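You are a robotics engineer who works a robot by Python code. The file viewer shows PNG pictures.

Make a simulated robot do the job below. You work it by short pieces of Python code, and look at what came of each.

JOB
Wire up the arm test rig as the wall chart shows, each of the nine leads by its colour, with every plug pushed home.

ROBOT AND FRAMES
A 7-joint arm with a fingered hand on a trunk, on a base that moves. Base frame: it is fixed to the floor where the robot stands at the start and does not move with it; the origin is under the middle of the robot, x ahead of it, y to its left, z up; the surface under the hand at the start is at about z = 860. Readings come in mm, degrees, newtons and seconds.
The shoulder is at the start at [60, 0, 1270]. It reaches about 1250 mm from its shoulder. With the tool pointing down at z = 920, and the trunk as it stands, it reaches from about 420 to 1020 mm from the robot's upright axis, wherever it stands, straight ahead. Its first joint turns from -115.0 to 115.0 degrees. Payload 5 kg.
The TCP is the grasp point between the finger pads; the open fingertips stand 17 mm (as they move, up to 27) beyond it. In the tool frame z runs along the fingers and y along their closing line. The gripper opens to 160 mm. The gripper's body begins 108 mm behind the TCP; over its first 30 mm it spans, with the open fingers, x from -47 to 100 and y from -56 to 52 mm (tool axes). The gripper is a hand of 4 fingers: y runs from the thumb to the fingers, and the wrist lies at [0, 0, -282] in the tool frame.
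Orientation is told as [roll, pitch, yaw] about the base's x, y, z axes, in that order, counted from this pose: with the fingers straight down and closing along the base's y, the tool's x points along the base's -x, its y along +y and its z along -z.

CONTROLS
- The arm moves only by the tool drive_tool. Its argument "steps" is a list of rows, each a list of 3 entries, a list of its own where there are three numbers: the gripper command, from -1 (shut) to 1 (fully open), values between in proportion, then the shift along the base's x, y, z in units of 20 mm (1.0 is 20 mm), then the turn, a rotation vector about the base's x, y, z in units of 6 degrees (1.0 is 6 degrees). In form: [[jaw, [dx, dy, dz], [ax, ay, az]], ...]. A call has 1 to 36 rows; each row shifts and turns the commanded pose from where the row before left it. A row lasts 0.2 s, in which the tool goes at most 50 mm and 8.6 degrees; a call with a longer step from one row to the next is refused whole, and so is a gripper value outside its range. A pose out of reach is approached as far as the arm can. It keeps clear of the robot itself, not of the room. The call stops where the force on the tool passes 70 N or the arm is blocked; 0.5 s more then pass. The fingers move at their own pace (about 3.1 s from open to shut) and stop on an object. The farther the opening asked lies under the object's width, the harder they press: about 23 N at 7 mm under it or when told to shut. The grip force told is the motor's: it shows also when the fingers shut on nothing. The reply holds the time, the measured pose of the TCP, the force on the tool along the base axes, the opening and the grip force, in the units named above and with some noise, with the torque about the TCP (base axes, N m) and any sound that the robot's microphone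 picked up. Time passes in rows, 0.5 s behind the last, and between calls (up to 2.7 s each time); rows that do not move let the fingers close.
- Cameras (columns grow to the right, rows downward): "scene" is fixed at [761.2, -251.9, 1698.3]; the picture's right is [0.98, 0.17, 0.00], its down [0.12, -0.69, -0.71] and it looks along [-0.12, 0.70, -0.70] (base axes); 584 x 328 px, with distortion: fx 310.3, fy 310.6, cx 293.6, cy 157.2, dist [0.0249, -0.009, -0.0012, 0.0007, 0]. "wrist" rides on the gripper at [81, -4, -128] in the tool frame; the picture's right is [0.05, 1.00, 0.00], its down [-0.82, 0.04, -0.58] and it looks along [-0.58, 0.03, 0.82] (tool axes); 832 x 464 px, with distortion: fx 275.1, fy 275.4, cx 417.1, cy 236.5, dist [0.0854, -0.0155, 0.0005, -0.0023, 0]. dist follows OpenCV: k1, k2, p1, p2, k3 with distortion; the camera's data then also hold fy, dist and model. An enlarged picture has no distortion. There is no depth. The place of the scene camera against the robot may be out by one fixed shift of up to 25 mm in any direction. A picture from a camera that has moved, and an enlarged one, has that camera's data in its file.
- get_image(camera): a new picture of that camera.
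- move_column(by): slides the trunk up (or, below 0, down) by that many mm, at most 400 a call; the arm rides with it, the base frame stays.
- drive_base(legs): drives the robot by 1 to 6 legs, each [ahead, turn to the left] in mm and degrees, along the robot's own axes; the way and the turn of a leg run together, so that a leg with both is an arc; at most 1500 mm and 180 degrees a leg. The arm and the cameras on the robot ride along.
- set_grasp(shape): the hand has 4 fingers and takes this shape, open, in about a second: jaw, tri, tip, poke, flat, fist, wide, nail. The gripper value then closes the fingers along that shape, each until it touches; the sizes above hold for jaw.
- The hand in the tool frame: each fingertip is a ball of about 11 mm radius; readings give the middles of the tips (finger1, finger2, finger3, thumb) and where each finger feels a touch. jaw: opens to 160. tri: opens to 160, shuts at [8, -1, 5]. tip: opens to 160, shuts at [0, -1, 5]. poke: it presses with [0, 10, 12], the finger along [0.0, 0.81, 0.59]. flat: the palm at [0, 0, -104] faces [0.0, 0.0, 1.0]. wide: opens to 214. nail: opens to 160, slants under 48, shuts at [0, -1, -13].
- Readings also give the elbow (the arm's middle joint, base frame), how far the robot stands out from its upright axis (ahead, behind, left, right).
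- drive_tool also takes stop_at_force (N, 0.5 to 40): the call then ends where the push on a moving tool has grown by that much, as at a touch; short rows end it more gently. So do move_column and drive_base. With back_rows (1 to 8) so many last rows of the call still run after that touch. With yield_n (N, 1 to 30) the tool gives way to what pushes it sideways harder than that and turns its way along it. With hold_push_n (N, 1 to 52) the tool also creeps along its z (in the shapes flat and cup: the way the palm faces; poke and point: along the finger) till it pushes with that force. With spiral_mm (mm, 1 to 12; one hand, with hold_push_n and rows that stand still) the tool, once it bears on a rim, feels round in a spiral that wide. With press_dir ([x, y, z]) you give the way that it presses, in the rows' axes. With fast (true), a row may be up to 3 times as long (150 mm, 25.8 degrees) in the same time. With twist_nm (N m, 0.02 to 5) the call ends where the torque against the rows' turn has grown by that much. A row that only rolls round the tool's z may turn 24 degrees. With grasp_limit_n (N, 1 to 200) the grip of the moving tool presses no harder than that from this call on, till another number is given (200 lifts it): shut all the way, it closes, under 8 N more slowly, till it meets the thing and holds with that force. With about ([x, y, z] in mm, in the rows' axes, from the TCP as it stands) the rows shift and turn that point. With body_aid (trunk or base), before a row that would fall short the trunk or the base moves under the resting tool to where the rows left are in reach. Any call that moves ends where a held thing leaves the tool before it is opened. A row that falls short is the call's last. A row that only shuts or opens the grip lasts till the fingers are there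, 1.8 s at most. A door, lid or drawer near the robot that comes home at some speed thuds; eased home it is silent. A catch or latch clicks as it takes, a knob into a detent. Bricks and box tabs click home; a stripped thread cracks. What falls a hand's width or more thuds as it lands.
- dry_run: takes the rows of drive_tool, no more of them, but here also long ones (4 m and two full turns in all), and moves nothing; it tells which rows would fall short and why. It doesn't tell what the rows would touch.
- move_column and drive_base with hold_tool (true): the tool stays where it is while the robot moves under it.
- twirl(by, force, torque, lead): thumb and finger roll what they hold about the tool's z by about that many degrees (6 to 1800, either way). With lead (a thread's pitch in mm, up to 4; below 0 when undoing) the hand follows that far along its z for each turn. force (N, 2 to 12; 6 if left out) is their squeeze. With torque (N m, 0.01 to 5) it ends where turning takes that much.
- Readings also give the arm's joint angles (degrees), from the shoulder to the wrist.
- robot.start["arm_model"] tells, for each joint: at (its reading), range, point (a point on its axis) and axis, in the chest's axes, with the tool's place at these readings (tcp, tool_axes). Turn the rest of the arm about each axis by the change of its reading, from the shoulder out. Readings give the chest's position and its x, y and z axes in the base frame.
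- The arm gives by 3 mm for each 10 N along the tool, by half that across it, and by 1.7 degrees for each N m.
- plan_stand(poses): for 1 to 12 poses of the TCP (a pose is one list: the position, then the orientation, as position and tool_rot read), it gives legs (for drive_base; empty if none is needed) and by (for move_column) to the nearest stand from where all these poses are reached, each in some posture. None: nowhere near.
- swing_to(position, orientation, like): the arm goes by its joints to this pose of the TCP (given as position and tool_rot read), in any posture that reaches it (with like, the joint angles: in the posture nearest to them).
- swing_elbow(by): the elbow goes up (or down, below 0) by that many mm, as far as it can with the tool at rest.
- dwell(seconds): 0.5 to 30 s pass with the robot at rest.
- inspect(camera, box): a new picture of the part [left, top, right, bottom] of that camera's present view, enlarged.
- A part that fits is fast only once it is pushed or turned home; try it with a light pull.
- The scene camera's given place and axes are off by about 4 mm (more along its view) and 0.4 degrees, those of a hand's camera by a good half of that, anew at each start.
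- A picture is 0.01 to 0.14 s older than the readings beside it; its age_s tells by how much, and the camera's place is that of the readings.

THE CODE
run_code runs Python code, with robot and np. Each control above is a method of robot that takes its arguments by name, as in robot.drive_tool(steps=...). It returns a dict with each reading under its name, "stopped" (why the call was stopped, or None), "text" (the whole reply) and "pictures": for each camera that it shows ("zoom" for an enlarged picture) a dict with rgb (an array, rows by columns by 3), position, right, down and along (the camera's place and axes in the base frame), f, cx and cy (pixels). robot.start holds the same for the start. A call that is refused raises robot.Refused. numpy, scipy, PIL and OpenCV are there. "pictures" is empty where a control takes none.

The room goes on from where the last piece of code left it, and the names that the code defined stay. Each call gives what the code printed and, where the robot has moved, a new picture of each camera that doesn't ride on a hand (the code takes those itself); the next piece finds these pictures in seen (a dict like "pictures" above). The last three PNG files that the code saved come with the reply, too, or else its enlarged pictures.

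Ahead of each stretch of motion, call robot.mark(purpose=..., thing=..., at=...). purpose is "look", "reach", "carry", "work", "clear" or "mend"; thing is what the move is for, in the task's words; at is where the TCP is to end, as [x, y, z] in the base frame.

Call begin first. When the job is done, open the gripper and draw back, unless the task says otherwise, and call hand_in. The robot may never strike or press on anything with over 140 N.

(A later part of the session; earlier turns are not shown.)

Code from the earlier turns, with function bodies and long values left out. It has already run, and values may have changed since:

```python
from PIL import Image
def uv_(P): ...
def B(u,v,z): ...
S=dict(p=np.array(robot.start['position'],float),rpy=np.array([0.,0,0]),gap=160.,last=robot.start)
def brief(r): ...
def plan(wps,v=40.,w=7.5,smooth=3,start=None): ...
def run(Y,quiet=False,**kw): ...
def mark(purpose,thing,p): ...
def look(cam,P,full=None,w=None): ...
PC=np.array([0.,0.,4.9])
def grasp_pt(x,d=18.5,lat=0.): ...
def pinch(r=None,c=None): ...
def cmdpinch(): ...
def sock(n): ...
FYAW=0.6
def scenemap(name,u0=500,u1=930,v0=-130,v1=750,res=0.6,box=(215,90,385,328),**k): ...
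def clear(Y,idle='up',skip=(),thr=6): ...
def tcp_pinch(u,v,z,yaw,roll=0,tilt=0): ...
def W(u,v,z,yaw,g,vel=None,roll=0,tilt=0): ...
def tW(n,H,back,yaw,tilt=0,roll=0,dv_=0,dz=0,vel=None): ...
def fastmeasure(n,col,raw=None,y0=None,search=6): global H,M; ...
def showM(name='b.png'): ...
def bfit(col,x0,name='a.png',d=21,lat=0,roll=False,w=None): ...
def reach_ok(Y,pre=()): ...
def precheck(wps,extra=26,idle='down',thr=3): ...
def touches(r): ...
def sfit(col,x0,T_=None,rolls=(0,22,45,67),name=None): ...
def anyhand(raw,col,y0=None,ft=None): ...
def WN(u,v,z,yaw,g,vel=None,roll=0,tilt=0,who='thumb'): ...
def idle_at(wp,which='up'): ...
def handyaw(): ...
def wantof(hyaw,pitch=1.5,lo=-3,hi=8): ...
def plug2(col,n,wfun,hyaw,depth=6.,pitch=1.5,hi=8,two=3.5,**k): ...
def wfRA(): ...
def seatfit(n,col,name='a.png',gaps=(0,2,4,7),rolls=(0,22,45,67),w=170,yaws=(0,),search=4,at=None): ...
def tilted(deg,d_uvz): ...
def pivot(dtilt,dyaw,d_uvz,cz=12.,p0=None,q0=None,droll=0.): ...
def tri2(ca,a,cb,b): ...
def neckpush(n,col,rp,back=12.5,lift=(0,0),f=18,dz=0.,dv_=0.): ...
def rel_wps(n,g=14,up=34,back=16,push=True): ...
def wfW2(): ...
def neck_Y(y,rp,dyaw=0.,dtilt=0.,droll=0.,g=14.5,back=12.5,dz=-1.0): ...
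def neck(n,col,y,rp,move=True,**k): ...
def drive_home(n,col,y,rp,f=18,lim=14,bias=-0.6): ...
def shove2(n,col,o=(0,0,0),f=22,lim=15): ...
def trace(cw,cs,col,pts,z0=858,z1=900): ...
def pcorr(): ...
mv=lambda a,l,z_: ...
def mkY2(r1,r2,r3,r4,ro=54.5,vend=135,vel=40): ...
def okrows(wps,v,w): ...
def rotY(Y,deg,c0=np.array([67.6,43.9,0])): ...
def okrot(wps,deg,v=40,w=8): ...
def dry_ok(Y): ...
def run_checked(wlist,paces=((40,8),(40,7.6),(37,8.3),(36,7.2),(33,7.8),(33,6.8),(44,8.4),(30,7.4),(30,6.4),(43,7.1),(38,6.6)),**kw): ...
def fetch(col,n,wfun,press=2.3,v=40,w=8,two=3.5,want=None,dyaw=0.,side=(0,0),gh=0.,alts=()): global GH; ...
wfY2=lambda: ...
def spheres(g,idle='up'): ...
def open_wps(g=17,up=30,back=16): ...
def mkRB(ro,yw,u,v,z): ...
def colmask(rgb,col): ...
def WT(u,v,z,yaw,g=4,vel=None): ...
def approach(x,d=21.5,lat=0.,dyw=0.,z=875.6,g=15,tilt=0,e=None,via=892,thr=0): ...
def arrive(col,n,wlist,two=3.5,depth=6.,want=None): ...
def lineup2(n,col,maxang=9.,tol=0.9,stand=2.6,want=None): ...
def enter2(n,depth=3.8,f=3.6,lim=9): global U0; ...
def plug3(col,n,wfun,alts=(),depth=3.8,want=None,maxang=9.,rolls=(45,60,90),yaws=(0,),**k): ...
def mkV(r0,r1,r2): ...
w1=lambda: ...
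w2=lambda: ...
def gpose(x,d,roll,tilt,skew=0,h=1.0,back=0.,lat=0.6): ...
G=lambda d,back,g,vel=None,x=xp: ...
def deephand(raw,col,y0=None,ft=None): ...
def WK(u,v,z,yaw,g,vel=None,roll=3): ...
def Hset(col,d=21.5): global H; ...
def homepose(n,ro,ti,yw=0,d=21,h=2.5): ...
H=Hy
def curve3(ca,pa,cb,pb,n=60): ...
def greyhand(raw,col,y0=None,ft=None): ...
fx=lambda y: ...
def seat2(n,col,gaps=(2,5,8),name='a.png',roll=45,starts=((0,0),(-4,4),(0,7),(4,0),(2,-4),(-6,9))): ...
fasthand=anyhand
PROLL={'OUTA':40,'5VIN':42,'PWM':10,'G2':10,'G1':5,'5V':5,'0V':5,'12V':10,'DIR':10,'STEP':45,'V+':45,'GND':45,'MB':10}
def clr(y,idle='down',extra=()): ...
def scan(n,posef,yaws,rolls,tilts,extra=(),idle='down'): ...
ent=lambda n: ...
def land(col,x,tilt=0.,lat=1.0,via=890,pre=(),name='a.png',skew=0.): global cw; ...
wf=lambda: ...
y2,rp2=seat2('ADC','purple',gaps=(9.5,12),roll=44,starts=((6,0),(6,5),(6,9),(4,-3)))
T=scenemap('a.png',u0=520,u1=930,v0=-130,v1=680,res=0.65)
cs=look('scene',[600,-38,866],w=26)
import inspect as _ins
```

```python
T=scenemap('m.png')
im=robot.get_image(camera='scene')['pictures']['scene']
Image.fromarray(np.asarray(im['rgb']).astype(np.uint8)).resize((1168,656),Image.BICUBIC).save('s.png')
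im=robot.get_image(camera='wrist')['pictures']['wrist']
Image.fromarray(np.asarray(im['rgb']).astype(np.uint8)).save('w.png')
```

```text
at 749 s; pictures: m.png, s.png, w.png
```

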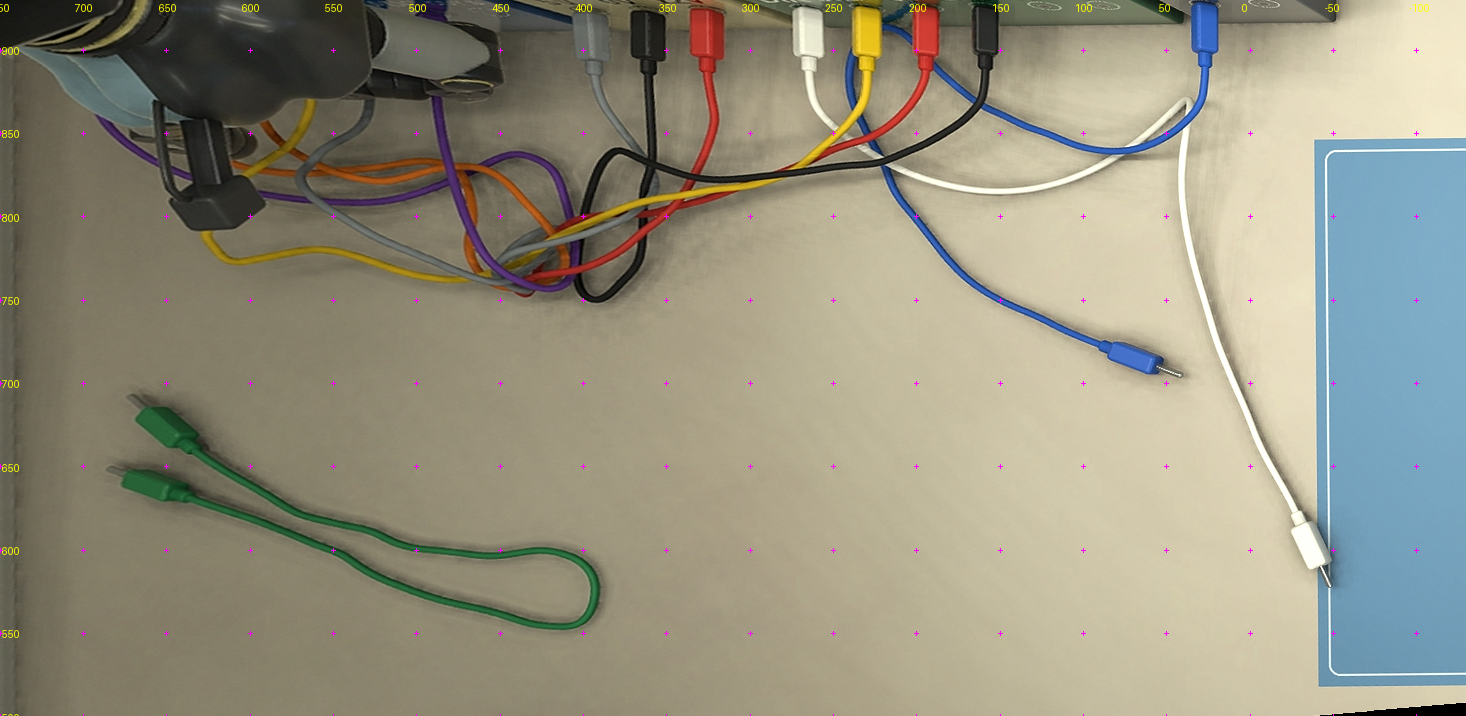

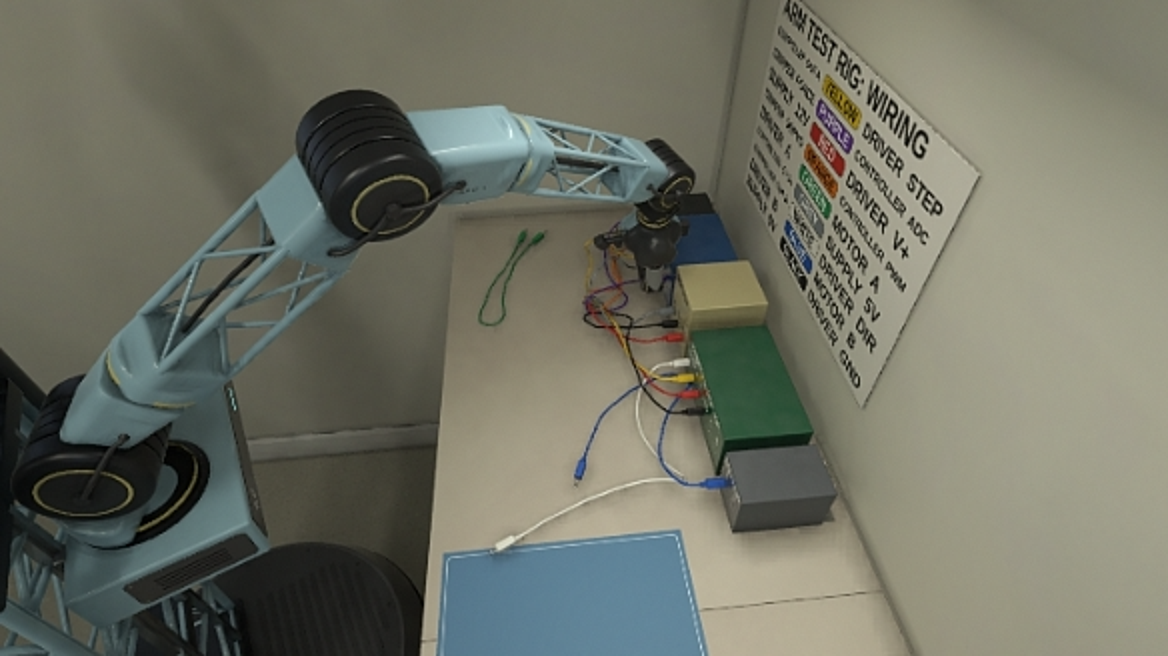

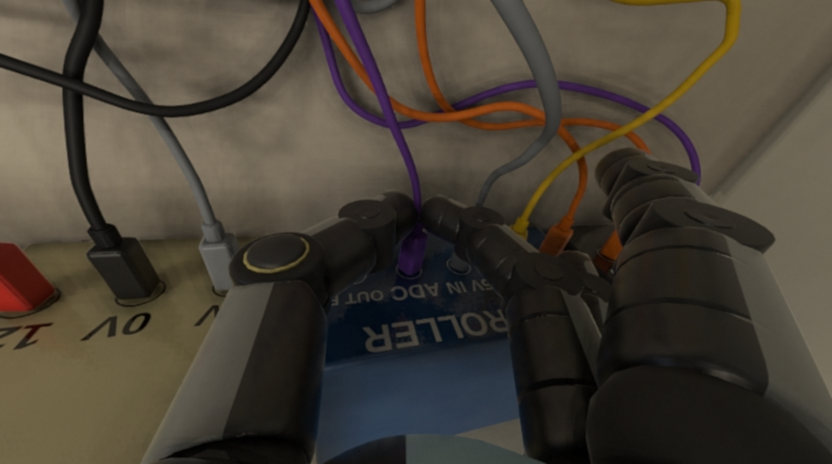

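```python
PROLL['ADC']=53
Hset('white'); H['tip'][2]=-12.8
print('entry')
scan('OUTB',ent('OUTB'),(-8,-4,0,4,8,12),(-10,-5,0,5,10,15,20),(0,3,6))
print('home (neck)')
def neckpose(n,yw,ro,ti,g=8,back=39.8,dz=-1):
    p,q=tcp_pinch(*(sock(n)+[-back,0,dz]),yw+FYAW,ro,ti); return np.r_[p,q,g]
print(cmdpinch()-sock('ADC'),pinch()-sock('ADC'),PC)
scan('OUTB',lambda yw,ro,ti:neckpose('OUTB',yw,ro,ti,4,36),(-8,-4,0,4,8),(-10,-5,0,5,10,15,20),(0,3,6))
print('ref ADC'); print(clr(np.r_[S['last']['position'],S['last']['tool_rot'],4])[:5])
```

```text
entry
OUTB yaw -8 roll 20 tilt 6 [(-20.6, 'controller', 'idle'), (1.7, 'plug ADC', 'finger'), (7.6, 'plug 5V', 'thumb')]
OUTB yaw -8 roll 20 tilt 3 [(-20.9, 'controller', 'idle'), (2.5, 'plug ADC', 'nail'), (8.0, 'plug 5V', 'thumb')]
OUTB yaw -4 roll 20 tilt 6 [(-14.5, 'controller', 'idle'), (3.8, 'plug ADC', 'nail'), (5.1, 'plug 5V', 'thumb')]
OUTB yaw -4 roll 15 tilt 6 [(-14.7, 'controller', 'idle'), (2.7, 'plug ADC', 'finger'), (9.2, 'plug 5V', 'thumb')]
OUTB yaw 0 roll 5 tilt 6 [(-8.3, 'controller', 'idle'), (-1.6, 'plug OUTA', 'idle'), (3.1, 'plug ADC', 'finger')]
OUTB yaw 0 roll 10 tilt 6 [(-8.3, 'controller', 'idle'), (4.0, 'plug ADC', 'finger'), (5.9, 'plug OUTA', 'idle')]
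OUTB yaw 4 roll 5 tilt 6 [(-1.7, 'controller', 'idle'), (-1.2, 'plug OUTA', 'idle'), (5.7, 'plug ADC', 'finger')]
OUTB yaw 4 roll 10 tilt 6 [(-1.8, 'controller', 'idle'), (6.3, 'plug OUTA', 'idle'), (6.5, 'plug ADC', 'finger')]
OUTB yaw 8 roll 10 tilt 6 [(4.6, 'controller', 'idle'), (6.4, 'plug 5V', 'thumb'), (7.0, 'plug OUTA', 'idle')]
OUTB yaw 8 roll 10 tilt 3 [(4.2, 'controller', 'idle'), (7.2, 'plug OUTA', 'idle'), (7.5, 'plug 5V', 'thumb')]
OUTB yaw 12 roll 10 tilt 3 [(4.6, 'supply', 'thumb'), (6.0, 'plug 5V', 'thumb'), (8.2, 'plug OUTA', 'idle')]
OUTB yaw 12 roll 10 tilt 6 [(4.5, 'plug 5V', 'thumb'), (7.5, 'supply', 'thumb'), (8.0, 'plug OUTA', 'idle')]
home (neck)
[-37.26899035  -1.33277161   0.94413731] [-37.26899035  -1.33277161   0.94413731] [0.  0.  4.9]
OUTB yaw -8 roll 20 tilt 6 [(-17.5, 'controller', 'idle'), (5.6, 'plug 5V', 'thumb'), (6.4, 'plug ADC', 'finger')]
OUTB yaw -8 roll 20 tilt 3 [(-17.6, 'controller', 'idle'), (4.8, 'plug 5V', 'thumb'), (6.4, 'plug ADC', 'finger')]
OUTB yaw -4 roll 20 tilt 6 [(-11.6, 'controller', 'idle'), (3.9, 'plug 5V', 'thumb'), (6.7, 'plug ADC', 'finger')]
OUTB yaw -4 roll 20 tilt 0 [(-11.7, 'controller', 'idle'), (2.9, 'plug 5V', 'thumb'), (6.7, 'plug ADC', 'finger')]
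OUTB yaw 0 roll 10 tilt 3 [(-5.5, 'controller', 'idle'), (0.0, 'plug OUTA', 'idle'), (5.5, 'plug ADC', 'finger')]
OUTB yaw 0 roll 10 tilt 6 [(-5.5, 'controller', 'idle'), (1.4, 'plug OUTA', 'idle'), (5.5, 'plug ADC', 'finger')]
OUTB yaw 4 roll 15 tilt 6 [(1.0, 'controller', 'idle'), (4.8, 'plug 5V', 'thumb'), (7.1, 'plug ADC', 'finger')]
OUTB yaw 4 roll 15 tilt 3 [(0.9, 'controller', 'idle'), (4.2, 'plug 5V', 'thumb'), (6.8, 'plug OUTA', 'idle')]
OUTB yaw 8 roll 15 tilt 6 [(3.6, 'plug 5V', 'thumb'), (7.4, 'plug ADC', 'finger'), (7.5, 'controller', 'idle')]
OUTB yaw 8 roll 15 tilt 3 [(3.2, 'plug 5V', 'thumb'), (6.2, 'plug OUTA', 'idle'), (7.2, 'controller', 'idle')]
ref ADC
[(-2.7, 'plug ADC', 'finger'), (4.7, 'controller', 'idle'), (9.3, 'plug 5VIN', 'finger'), (9.9, 'plug PWM', 'idle'), (15.0, 'supply', 'thenar')]
at 749 s; pictures: none, as the robot has not moved
```

```python
xs=sfit('white',[590.7,-42.6,-156],name='a.png')
_S=dict(S)
w1=rel_wps('ADC')
Y1=plan(w1,v=22,w=6,smooth=1); print(len(Y1)); clear(Y1[3:],'both',skip=('ADC',),thr=8)
print([clr(y,'both')[:2] for y in Y1[1::2]])
g_=grasp_pt(xs,21.5)+[2.5,2.5]; yw=xs[3]
w2=[W(790,420,965,0,15,roll=6),W(725,300,965,-45,15),W(640,70,940,-130,15),W(g_[0],g_[1],903,yw,15,18)]
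Y2=plan(w2,v=42,w=8.2,start=(Y1[-1,:3],Y1[-1,3:6],Y1[-1,6])); print(len(Y2)); clear(Y2,'both',thr=12)
print(reach_ok(np.vstack([Y1[:1],Y1[-1:],Y2[1:]])))
```

```text
scene fit white [ 590.8  -43.2  868.7 -156.8    0.    42.7] [(0.33, -3), (0.3, 26), (0.34, 43), (0.34, -9)]
6
clear: {} of 3
[[(-1.4, 'plug ADC', 'finger'), (7.2, 'controller', 'idle')], [(4.5, 'plug ADC', 'finger'), (9.0, 'controller', 'idle')], [(24.3, 'controller', 'idle'), (28.3, 'plug ADC', 'nail')]]
27
clear: {} of 27
True
at 749 s; pictures: scene, a.png
```

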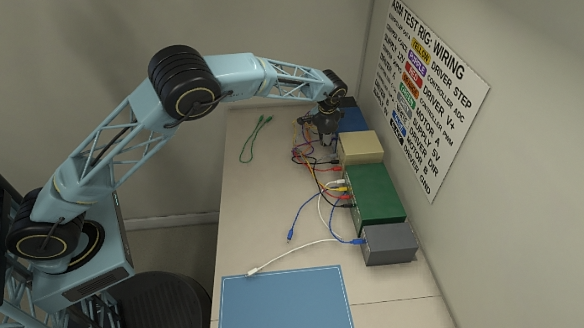

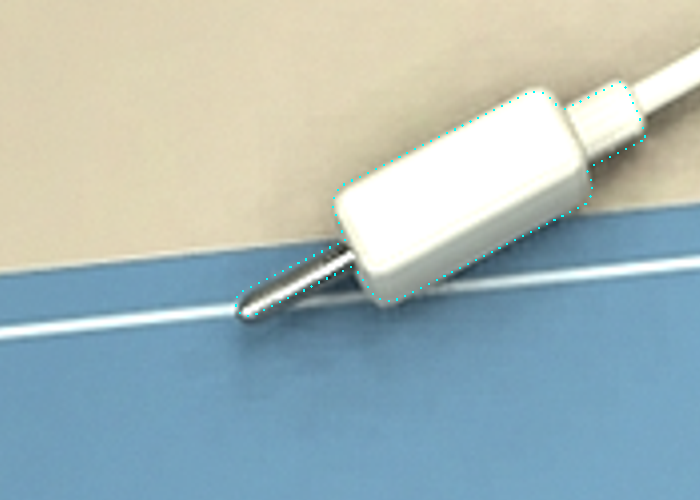

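```python
mark('clear','purple plug at CONTROLLER ADC',Y1[-1,:3]); r=run(Y1,quiet=True); print(r['time'],r['stopped'],uv_(r['contact_force']).round(1),touches(r))
if not r['stopped']:
    yA,_=seatfit('ADC','purple','b.png',gaps=(0,2),w=170)
    mark('reach','white plug',w2[-1][0]); r=run_checked([w2],paces=((42,8.2),(40,8),(37,8.3),(36,7.2)))
    S['p']=np.array(r['position'])+[0,0,0.8]
    x,off,dy,cw=bfit('white',np.r_[xs[:2]+2.5,866.2,xs[3],0,0],'a.png',d=21.5,roll=True,w=200)
```

```text
751.5 None [-0.5  0.   0.1] [None, None, None, None]
seat ADC ring [913.  453.8 899.7] 27 | gap 0.5 yaw 0.8 pitch 0.1 roll 53 good 0.47 | rear - pinch [ 25.6   7.9 -33.9]
pace 42 8.2 26
stopped: None | uvz [614.2 -31.3 907.4] | time=757.1 position=[600.7, 131.9, 907.4] tool_rot=[-0.2, -0.3, -141.4] contact_force=[-0.1, -0.7, 0.1] wrist_torque=[-0.02, -0.01, 0.03] finger_gap=14.3 grip_force=0.1 fingertips=[[30.1, 125.6, -14.7], [0.0, 18.2, 6.0], [-29.3, 124.7, -13.6], [0.2, -20.2, 3.7]] joint angles=[16.0, 15.1, -20.9, 126.1, 8.3, 40.5, 49.1]
   > joints allow a turn about the tool's z of: [160.0, -60.0]
   err [ 0.8  1.2 -0.5] rows 26
bench fit white [ 5.958e+02 -3.960e+01  8.663e+02 -1.553e+02 -1.000e-01 -1.100e+00] good 0.43 off [-0.4 -0.7] = ahead/left [0.6 0.4] dyaw 1.3 pinch [615.7 -29.9 902.5]
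at 757 s; pictures: scene, b.png, a.png
```

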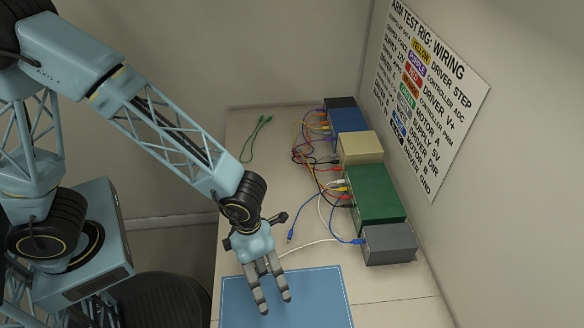

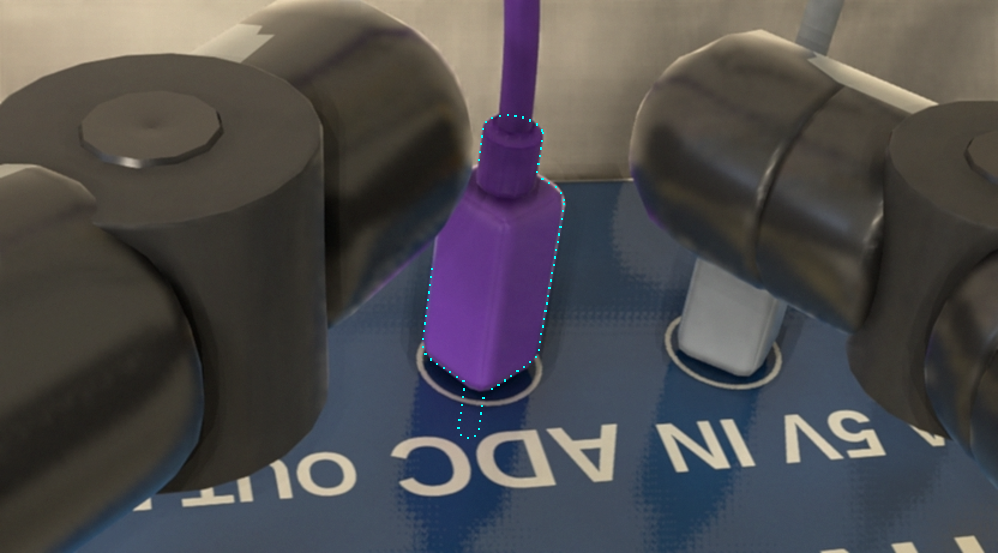

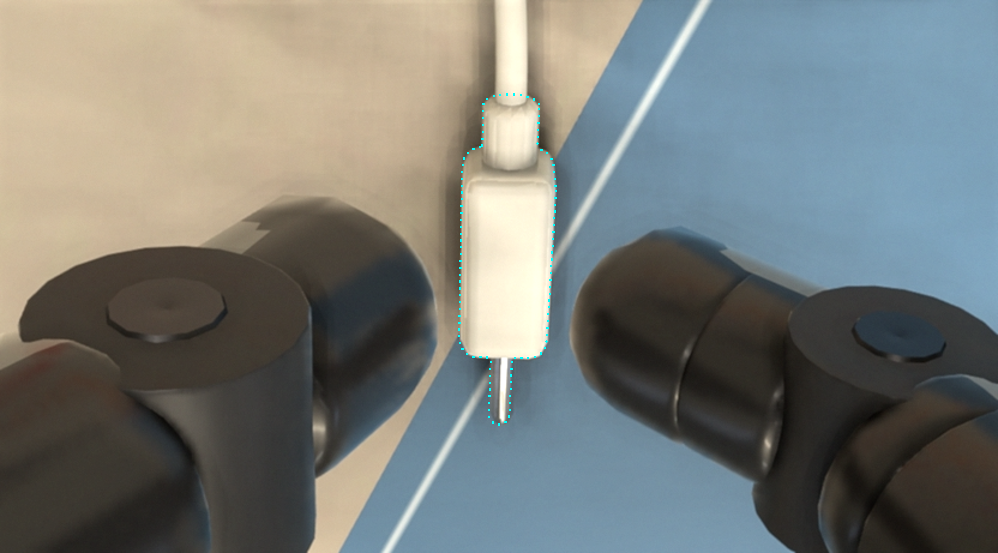

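```python
x=land('white',x,tilt=3,skew=2.)
```

```text
bench fit white [ 5.946e+02 -4.040e+01  8.660e+02 -1.551e+02 -2.000e-01  0.000e+00] good 0.45 off [0.5 1.1] = ahead/left [-0.9 -0.8] dyaw -1.8 pinch [614.  -33.3 877.7]
stopped: stopped in row 3: the force on the tool changed by as much as was asked; the commanded pose now lies on the row's line, as far along as the tool got | uvz [614.5 -31.9 879.8] | time=759.5 position=[601.1, 131.4, 879.8] tool_rot=[-0.2, -3.3, -137.9] contact_force=[1.2, -0.4, -0.2] wrist_torque=[-0.02, -0.02, 0.0] finger_gap=15.2 grip_force=0.1 fingertips=[[30.1, 125.6, -14.7], [0.0, 18.2, 6.0], [-29.3, 124.7, -13.6], [0.2, -20.2, 3.7]] joint angles=[16.0, 18.8, -20.3, 125.6, 7.2, 39.6, 47.2]
   > touch: [-, -, -, [8.6, -23.0, 19.8]]
   > joints allow a turn about the tool's z of: [170.0, -60.0]
   > stopped in row 3: the force on the tool changed by as much as was asked; the commanded pose now lies on the row's line, as far along as the tool got
   err [0. 0. 0.] rows 3
bench fit white [ 5.950e+02 -4.030e+01  8.657e+02 -1.552e+02 -2.000e-01  0.000e+00] good 0.45 off [ 0.7 -0.5] = ahead/left [-0.4  0.8] dyaw -1.8 pinch [614.2 -31.6 873.7]
at 760 s; pictures: scene, a.png
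```

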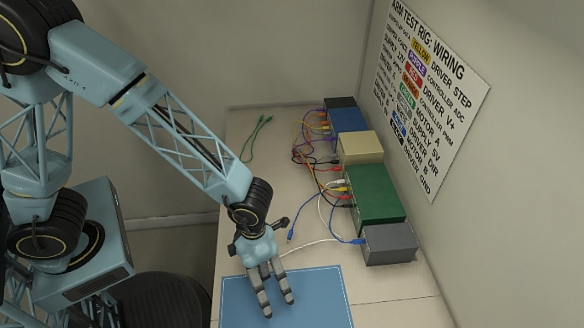

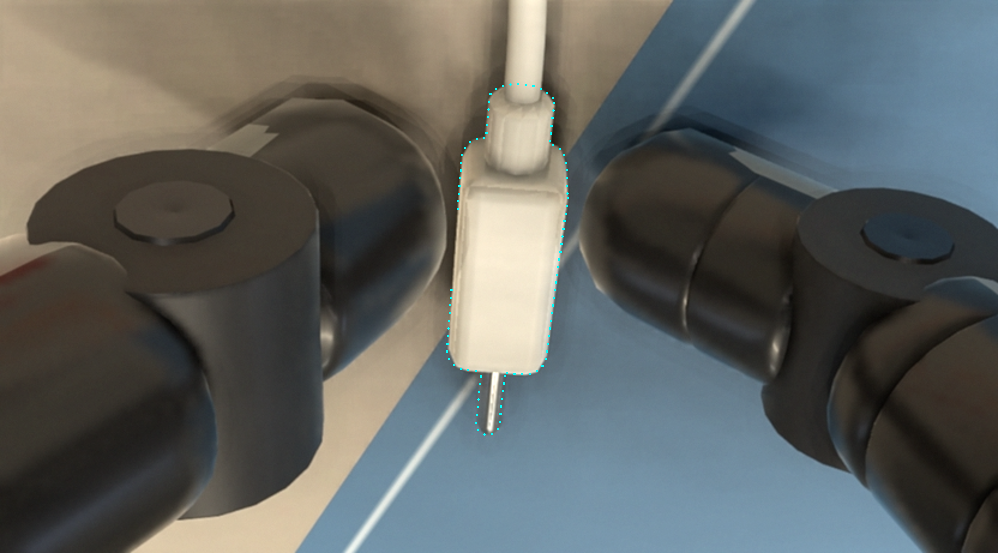

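```python
col,n='white','OUTB'; Hset(col); H['tip'][2]=-12.8
def wf(): return [W(628,-24,918,-146,0,tilt=3),W(695,18,940,-103,0,tilt=3),W(762,130,950,-45,0,tilt=3),W(790,290,953,0,0,roll=5,tilt=3),tW(n,H,50,8,3,10,dz=38),tW(n,H,20,8,3,11,dz=8,vel=18),tW(n,H,7,8,3,11,vel=8)]
print(precheck(wf()))
Y=plan(wf(),v=40,w=8,start=(S['p']+[0,0,18],S['rpy'],0.))
for y in Y[-8:]: print(uv_(y[:3]).round(0),clr(np.r_[y[:6],11],'down')[:3])
print(fasthand)
```

```text
clear: {'plug OUTA': (7.9, 'idle', 28)} of 29
30 rows
True
[808. 350. 954.] [(62.6, 'plug ADC', 'idle'), (66.2, 'plug 0V', 'nail'), (70.2, 'controller', 'idle')]
[820. 384. 950.] [(53.1, 'plug 5V', 'nail'), (56.7, 'plug 5VIN', 'idle'), (61.2, 'plug ADC', 'idle')]
[832. 405. 943.] [(45.7, 'plug 5V', 'nail'), (48.3, 'plug 5VIN', 'idle'), (49.7, 'plug OUTA', 'idle')]
[844. 413. 932.] [(34.6, 'plug OUTA', 'idle'), (34.9, 'plug ADC', 'nail'), (37.3, 'plug 5V', 'thumb')]
[855. 413. 923.] [(22.3, 'plug OUTA', 'idle'), (23.2, 'plug ADC', 'nail'), (24.8, 'plug 5V', 'thumb')]
[864. 413. 915.] [(13.4, 'plug OUTA', 'idle'), (16.1, 'plug 5V', 'thumb'), (16.5, 'plug ADC', 'nail')]
[869. 413. 912.] [(10.1, 'plug OUTA', 'idle'), (12.2, 'plug 5V', 'thumb'), (14.9, 'plug ADC', 'finger')]
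[871. 413. 911.] [(8.8, 'plug OUTA', 'idle'), (10.1, 'plug 5V', 'thumb'), (13.5, 'plug ADC', 'finger')]
<function anyhand at 0x7f2f672a7560>
at 760 s; pictures: scene
```

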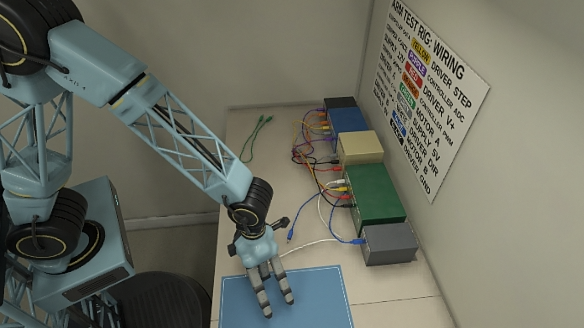

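```python
y,rp=plug3(col,n,wf,depth=3.6,rolls=(0,12,25),yaws=(4,8),press=3.2,maxang=10)
```

```text
lifted: t 761.7 stopped None gap 12.2 grip 8.9 [[30.0, 95.8, 3.0], [0.3, 11.8, 4.5], [-29.7, 95.1, 5.4], [0.1, -17.7, 3.0]] [None, [-0.1, 4.6, 5.9], None, [0.2, -6.3, 6.7]]
pace 40 8 29
carried: t 767.8 stopped None gap 12.0 grip 8.9 force [-0.3 -0.   0.1] [None, [-0.2, 5.0, 6.0], None, [0.1, -6.9, 6.9]] [[31.1, 95.8, 4.1], [0.3, 11.8, 4.5], [-29.7, 95.1, 5.4], [0.1, -17.7, 3.0]]
in hand: d 21.2 lat -0.54 yaw 0.5 pitch -3.4 z -13.1 roll 5.3 good [0.34, 0.34, 0.34, 0.33, 0.34] tip [ 34.8  -0.2 -15.2]
ring [913.4 419.8 900.8] R 7.69 score 65 | by ring [ 6.31 -3.37  2.03] by plane [ 6.21 -3.41  2.13] | axis yaw 8.4 pitch -0.4 | 0.62s
MEASURE DOUBTFUL
stopped: None | uvz [871.5 416.6 912.8] | time=767.8 position=[730.7, 631.8, 912.8] tool_rot=[10.9, -2.8, 23.1] contact_force=[-0.3, -0.1, 0.1] wrist_torque=[-0.03, 0.02, 0.02] finger_gap=12.0 grip_force=8.9 fingertips=[[31.1, 95.8, 4.1], [0.3, 11.8, 4.5], [-29.7, 95.1, 5.4], [0.1, -17.7, 3.0]] joint angles=[14.4, 44.8, 20.7, 76.1, -5.8, 55.1, -70.2]
   > touch: [-, [-0.2, 5.0, 6.0], -, [0.1, -6.9, 6.9]]
   > joints allow a turn about the tool's z of: [270.0, -100.0]
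at 768 s; pictures: scene, b.png, a.png
```

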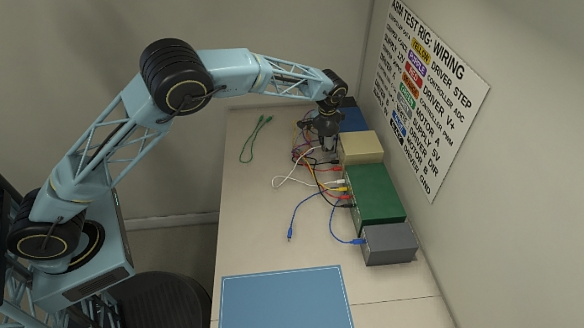

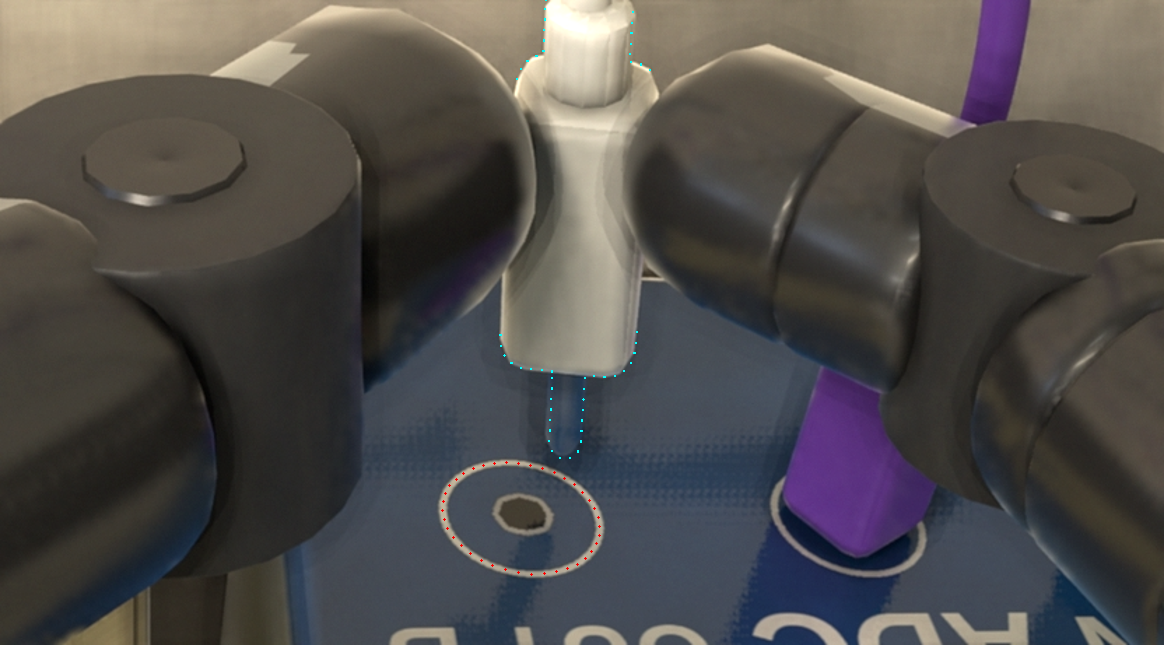

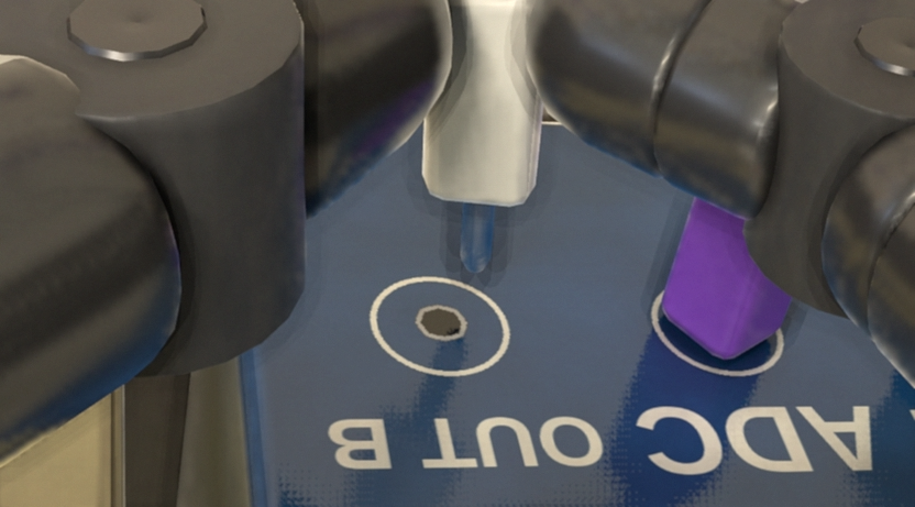

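```python
fasthand=greyhand
ok=fastmeasure(n,col,y0=H['y'],search=4) and lineup2(n,col,maxang=10)
if ok: enter2(n,3.6)
showM('b.png'); brief(S['last'])
if ok: y,rp=seatfit(n,col,gaps=(9,11,13),rolls=(5,16,30),yaws=(4,8),search=5)
fasthand=anyhand
```

```text
in hand: d 21.2 lat -0.54 yaw 0.5 pitch -3.3 z -13.1 roll 5.7 good [0.34] tip [ 34.8  -0.2 -15.1]
ring [913.4 419.8 900.8] R 7.67 score 70 | by ring [ 6.65 -3.27  1.63] by plane [ 6.23 -3.41  2.06] | axis yaw 8.4 pitch -0.3 | 0.14s
in hand: d 21.3 lat -0.54 yaw 0.4 pitch -3.6 z -13.1 roll 6.7 good [0.36] tip [ 34.8  -0.3 -15.3]
ring [913.4 420.4 900.3] R 7.76 score 62 | by ring [ 2.51  1.47 -0.5 ] by plane [ 3.64  1.92 -1.74] | axis yaw 8.3 pitch -0.5 | 0.14s
in hand: d 21.3 lat -0.55 yaw 0.4 pitch -3.5 z -13.1 roll 6.5 good [0.38] tip [ 34.8  -0.3 -15.2]
ring [913.4 421.  900.7] R 7.73 score 53 | by ring [ 0.99 -0.66  1.44] by plane [ 1.57 -0.43  0.8 ] | axis yaw 8.5 pitch -0.5 | 0.09s
in hand: d 21.2 lat -0.55 yaw 0.4 pitch -3.3 z -13.1 roll 6.9 good [0.38] tip [ 34.8  -0.3 -15.1]
ring [913.4 420.3 900.6] R 7.75 score 58 | by ring [ 2.09 -0.53 -0.15] by plane [ 2.99 -0.18 -1.13] | axis yaw 8.3 pitch -0.2 | 0.09s
enter: t 771.3 stopped stopped in row 4: the force on the tool changed by as much a depth 2.1 force [-1.5  0.2 -0.8] torque [0.01, 0.02, -0.02] gap 12.1
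stopped: stopped in row 4: the force on the tool changed by as much as was asked; the commanded pose now lies on the row's line, as far along as the tool got | uvz [879.7 412.  913.3] | time=771.3 position=[739.8, 629.5, 913.3] tool_rot=[10.9, -2.9, 23.1] contact_force=[-1.5, -0.2, -0.8] wrist_torque=[0.01, 0.02, -0.02] finger_gap=12.1 grip_force=9.0 fingertips=[[31.1, 95.8, 4.1], [0.3, 11.8, 4.5], [-29.7, 95.1, 5.4], [0.1, -17.7, 3.0]] joint angles=[14.7, 45.5, 20.6, 74.6, -5.8, 55.9, -70.7]
   > touch: [-, [0.8, 4.3, 6.9], -, [0.6, -6.6, 7.8]]
   > joints allow a turn about the tool's z of: [280.0, -100.0]
   > stopped in row 4: the force on the tool changed by as much as was asked; the commanded pose now lies on the row's line, as far along as the tool got
seat OUTB ring [913.4 420.5 899.7] 52 | gap 10.9 yaw 9.5 pitch 0.1 roll 18 good 0.34 | rear - pinch [-4.4  0.5 -9.4]
at 771 s; pictures: scene, b.png, a.png
```

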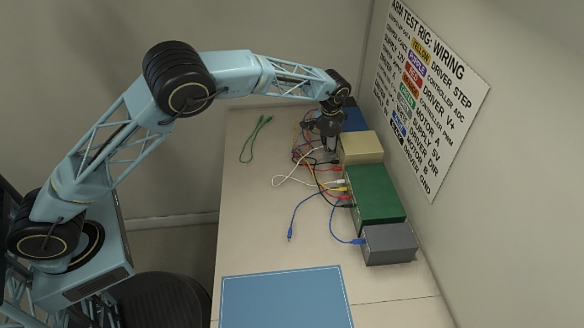

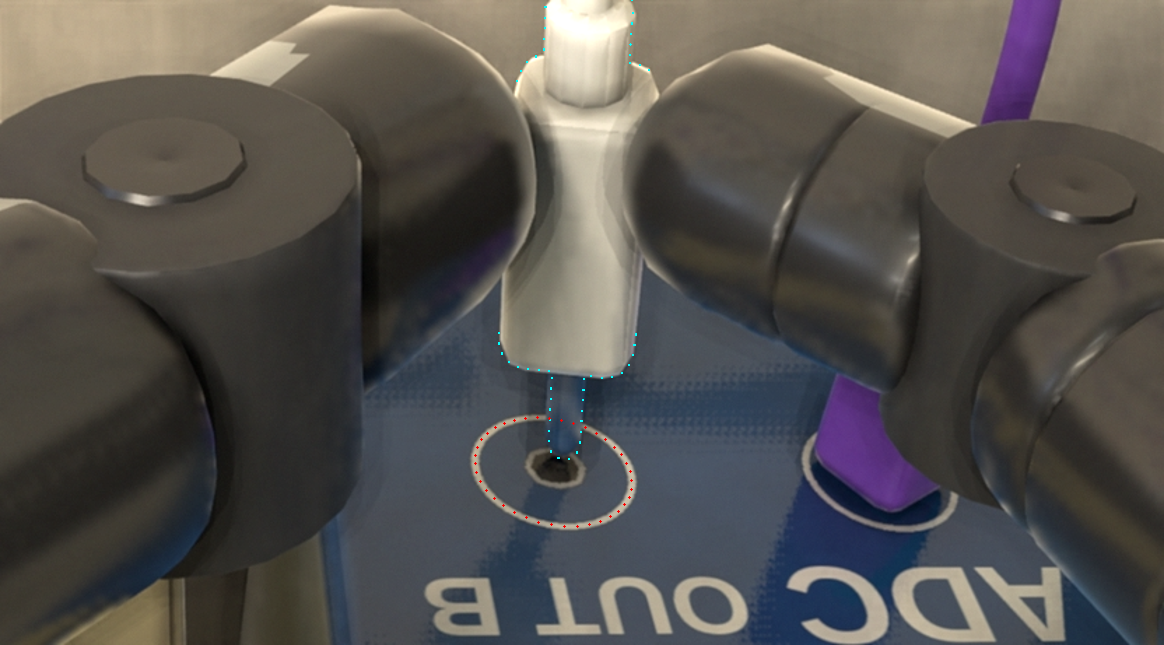

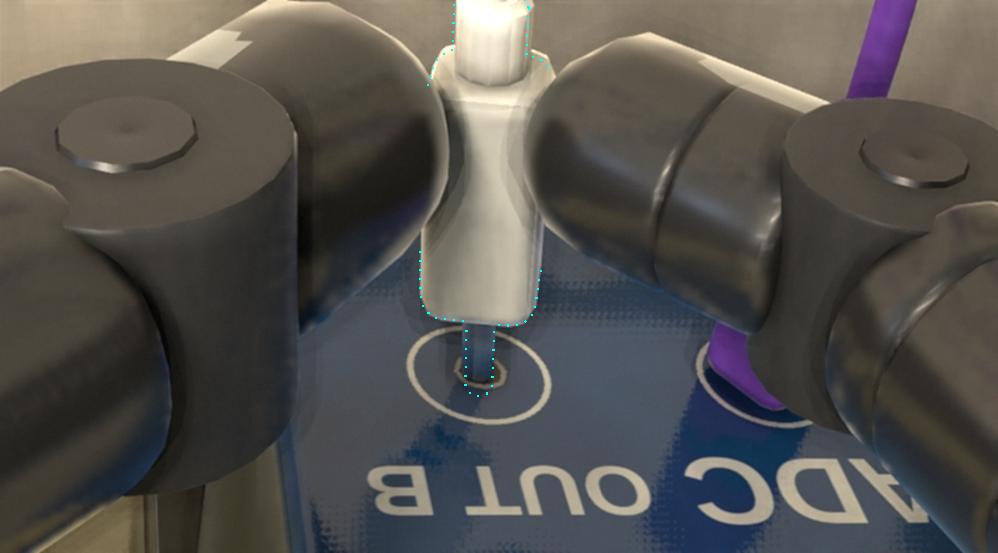

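```python
for kw in (dict(dyaw=-2.5,droll=3,dtilt=1),dict(dyaw=-2.5,droll=0,dtilt=1),dict(dyaw=-1.5,droll=0,dtilt=1)):
    Y=neck_Y(y,rp,**kw); print(kw)
    for yy in Y[1:]: print('  ',uv_(yy[:3]).round(1),yy[6],clr(yy,'both')[:3])
    ye=np.r_[Y[-1,:3]+B(y[0]+4.5,6,0),Y[-1,3:6],4]; print('  end',uv_(ye[:3]).round(1),clr(ye,'down')[:4])
im=robot.get_image(camera='wrist')['pictures']['wrist']
Image.fromarray(np.clip(np.asarray(im['rgb'])*1.3,0,255).astype(np.uint8)).resize((1248,696),Image.BICUBIC).save('w.png')
T=scenemap('m.png',u0=650,u1=930,v0=-20,v1=600,res=0.5)
```

```text
{'dyaw': -2.5, 'droll': 3, 'dtilt': 1}
   [879.7 412.  913.3] 14.5 [(5.0, 'controller', 'idle'), (6.9, 'plug 5V', 'thumb'), (10.0, 'plug ADC', 'nail')]
   [874.  411.2 912.7] 14.5 [(7.4, 'plug 5V', 'thumb'), (9.6, 'controller', 'idle'), (12.4, 'plug ADC', 'nail')]
   [868.4 410.4 912. ] 14.5 [(8.9, 'plug 5V', 'thumb'), (13.7, 'plug OUTA', 'idle'), (14.2, 'controller', 'idle')]
   [863.4 409.8 911. ] 14.5 [(9.6, 'plug 5V', 'thumb'), (14.7, 'plug OUTA', 'idle'), (15.5, 'plug 5VIN', 'idle')]
   [863.  410.5 906.9] 14.5 [(7.4, 'plug 5V', 'thumb'), (11.9, 'plug OUTA', 'idle'), (13.3, 'plug 5VIN', 'idle')]
   [862.7 411.2 902.9] 14.5 [(5.1, 'plug 5V', 'thumb'), (9.1, 'plug OUTA', 'idle'), (11.4, 'plug 5VIN', 'idle')]
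   [862.7 411.2 902.9] 0.0 [(7.4, 'plug 5V', 'thumb'), (9.1, 'plug OUTA', 'idle'), (11.4, 'plug 5VIN', 'idle')]
   [862.7 411.2 902.9] 0.0 [(7.4, 'plug 5V', 'thumb'), (9.1, 'plug OUTA', 'idle'), (11.4, 'plug 5VIN', 'idle')]
  end [878.1 417.2 902.9] [(2.1, 'controller', 'idle'), (2.9, 'plug 5V', 'thumb'), (5.2, 'plug OUTA', 'idle'), (7.6, 'plug ADC', 'finger')]
{'dyaw': -2.5, 'droll': 0, 'dtilt': 1}
   [879.7 412.  913.3] 14.5 [(5.0, 'controller', 'idle'), (6.9, 'plug 5V', 'thumb'), (10.0, 'plug ADC', 'nail')]
   [874.  411.2 912.7] 14.5 [(7.9, 'plug 5V', 'thumb'), (9.6, 'controller', 'idle'), (11.2, 'plug OUTA', 'idle')]
   [868.3 410.5 912.1] 14.5 [(9.7, 'plug 5V', 'thumb'), (11.4, 'plug OUTA', 'idle'), (14.2, 'controller', 'idle')]
   [863.4 410.  911. ] 14.5 [(10.8, 'plug 5V', 'thumb'), (11.4, 'plug OUTA', 'idle'), (13.4, 'plug 5VIN', 'idle')]
   [863.  410.7 907. ] 14.5 [(8.0, 'plug OUTA', 'idle'), (8.7, 'plug 5V', 'thumb'), (11.2, 'plug 5VIN', 'idle')]
   [862.7 411.5 902.9] 14.5 [(4.6, 'plug OUTA', 'idle'), (7.1, 'plug 5V', 'thumb'), (8.9, 'plug 5VIN', 'idle')]
   [862.7 411.5 902.9] 0.0 [(4.6, 'plug OUTA', 'idle'), (8.9, 'plug 5VIN', 'idle'), (9.4, 'plug 5V', 'thumb')]
   [862.7 411.5 902.9] 0.0 [(4.6, 'plug OUTA', 'idle'), (8.9, 'plug 5VIN', 'idle'), (9.4, 'plug 5V', 'thumb')]
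  end [878.1 417.5 902.9] [(0.5, 'plug OUTA', 'idle'), (2.1, 'controller', 'idle'), (5.2, 'plug 5V', 'thumb'), (6.8, 'plug ADC', 'finger')]
{'dyaw': -1.5, 'droll': 0, 'dtilt': 1}
   [879.7 412.  913.3] 14.5 [(5.0, 'controller', 'idle'), (6.9, 'plug 5V', 'thumb'), (10.0, 'plug ADC', 'nail')]
   [874.  411.2 912.7] 14.5 [(7.8, 'plug 5V', 'thumb'), (10.0, 'controller', 'idle'), (11.2, 'plug OUTA', 'idle')]
   [868.4 410.5 912.1] 14.5 [(9.6, 'plug 5V', 'thumb'), (11.3, 'plug OUTA', 'idle'), (14.4, 'plug 5VIN', 'idle')]
   [863.4 410.  911. ] 14.5 [(10.6, 'plug 5V', 'thumb'), (11.5, 'plug OUTA', 'idle'), (13.7, 'plug 5VIN', 'idle')]
   [863.1 410.7 907. ] 14.5 [(8.1, 'plug OUTA', 'idle'), (8.4, 'plug 5V', 'thumb'), (11.6, 'plug 5VIN', 'idle')]
   [862.7 411.4 902.9] 14.5 [(4.8, 'plug OUTA', 'idle'), (6.7, 'plug 5V', 'thumb'), (9.5, 'plug 5VIN', 'idle')]
   [862.7 411.4 902.9] 0.0 [(4.8, 'plug OUTA', 'idle'), (9.0, 'plug 5V', 'thumb'), (9.5, 'plug 5VIN', 'idle')]
   [862.7 411.4 902.9] 0.0 [(4.8, 'plug OUTA', 'idle'), (9.0, 'plug 5V', 'thumb'), (9.5, 'plug 5VIN', 'idle')]
  end [878.2 417.4 902.9] [(0.3, 'plug OUTA', 'idle'), (3.8, 'controller', 'idle'), (5.0, 'plug 5V', 'thumb'), (6.9, 'plug ADC', 'finger')]
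at 771 s; pictures: w.png, m.png
```

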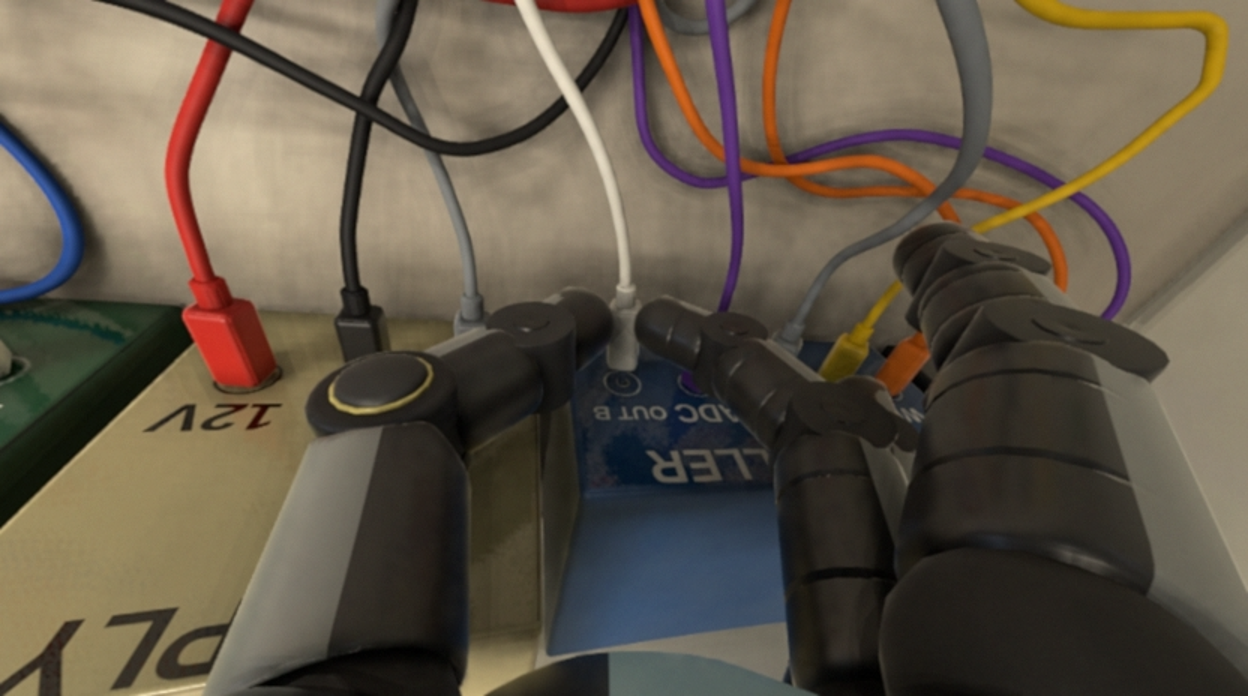

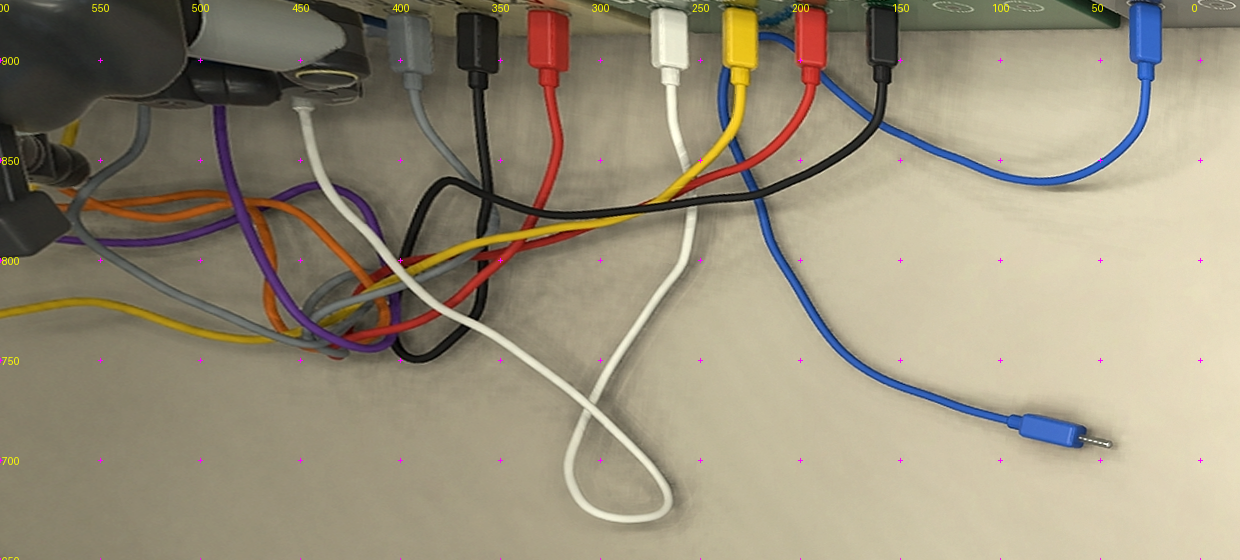

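```python
y,rp=neck(n,col,y,rp,dyaw=-2.0,droll=2,dtilt=1)
y2,rp2=seat2(n,col,gaps=(9,11),roll=y[5],starts=((0,0),(6,2),(10,4),(4,7),(12,0)),name='b.png')
brief(S['last'])
```

```text
clear: {'controller': (3.5, 'idle', 8), 'plug 5V': (2.9, 'thumb', 8), 'plug OUTA': (2.9, 'idle', 8)} of 9
behind 774.1 None [None, None, None, None] [-0.2  0.8 -0.6]
seat OUTB ring [913.4 420.4 900.7] 77 | gap 11.5 yaw 0.2 pitch -0.0 roll 17 good 0.08 | rear - pinch [12.2  8.5  1.5]
[([11.5, 0.0, -0.0, 0.2, -0.1, 16.2], 0.07), ([11.3, 0.1, 0.0, 12.0, 4.1, 18.6], 0.07), ([11.4, 0.0, -0.0, 6.9, 2.3, 15.2], 0.07), ([10.7, 0.0, -0.0, 0.0, 1.9, 16.7], 0.06)]
ring [913.4 420.3 900.7] pinch [862.4 411.5 899.3] rear-pinch [12.2  8.4  1.5]
stopped: None | uvz [862.2 411.7 903.5] | time=774.1 position=[723.0, 624.6, 903.5] tool_rot=[13.0, -3.9, 21.4] contact_force=[-0.4, 0.7, -0.6] wrist_torque=[0.0, 0.01, 0.0] finger_gap=0.0 grip_force=13.3 fingertips=[[29.5, 116.0, -7.2], [-0.4, 6.8, 6.0], [-29.4, 116.7, -6.8], [0.3, -11.1, 4.3]] joint angles=[16.1, 43.3, 21.4, 80.7, -4.4, 50.3, -70.0]
   > mean force: [-0.16, 0.18, -0.24]
   > joints allow a turn about the tool's z of: [270.0, -80.0]
at 774 s; pictures: scene, a.png, b.png
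```

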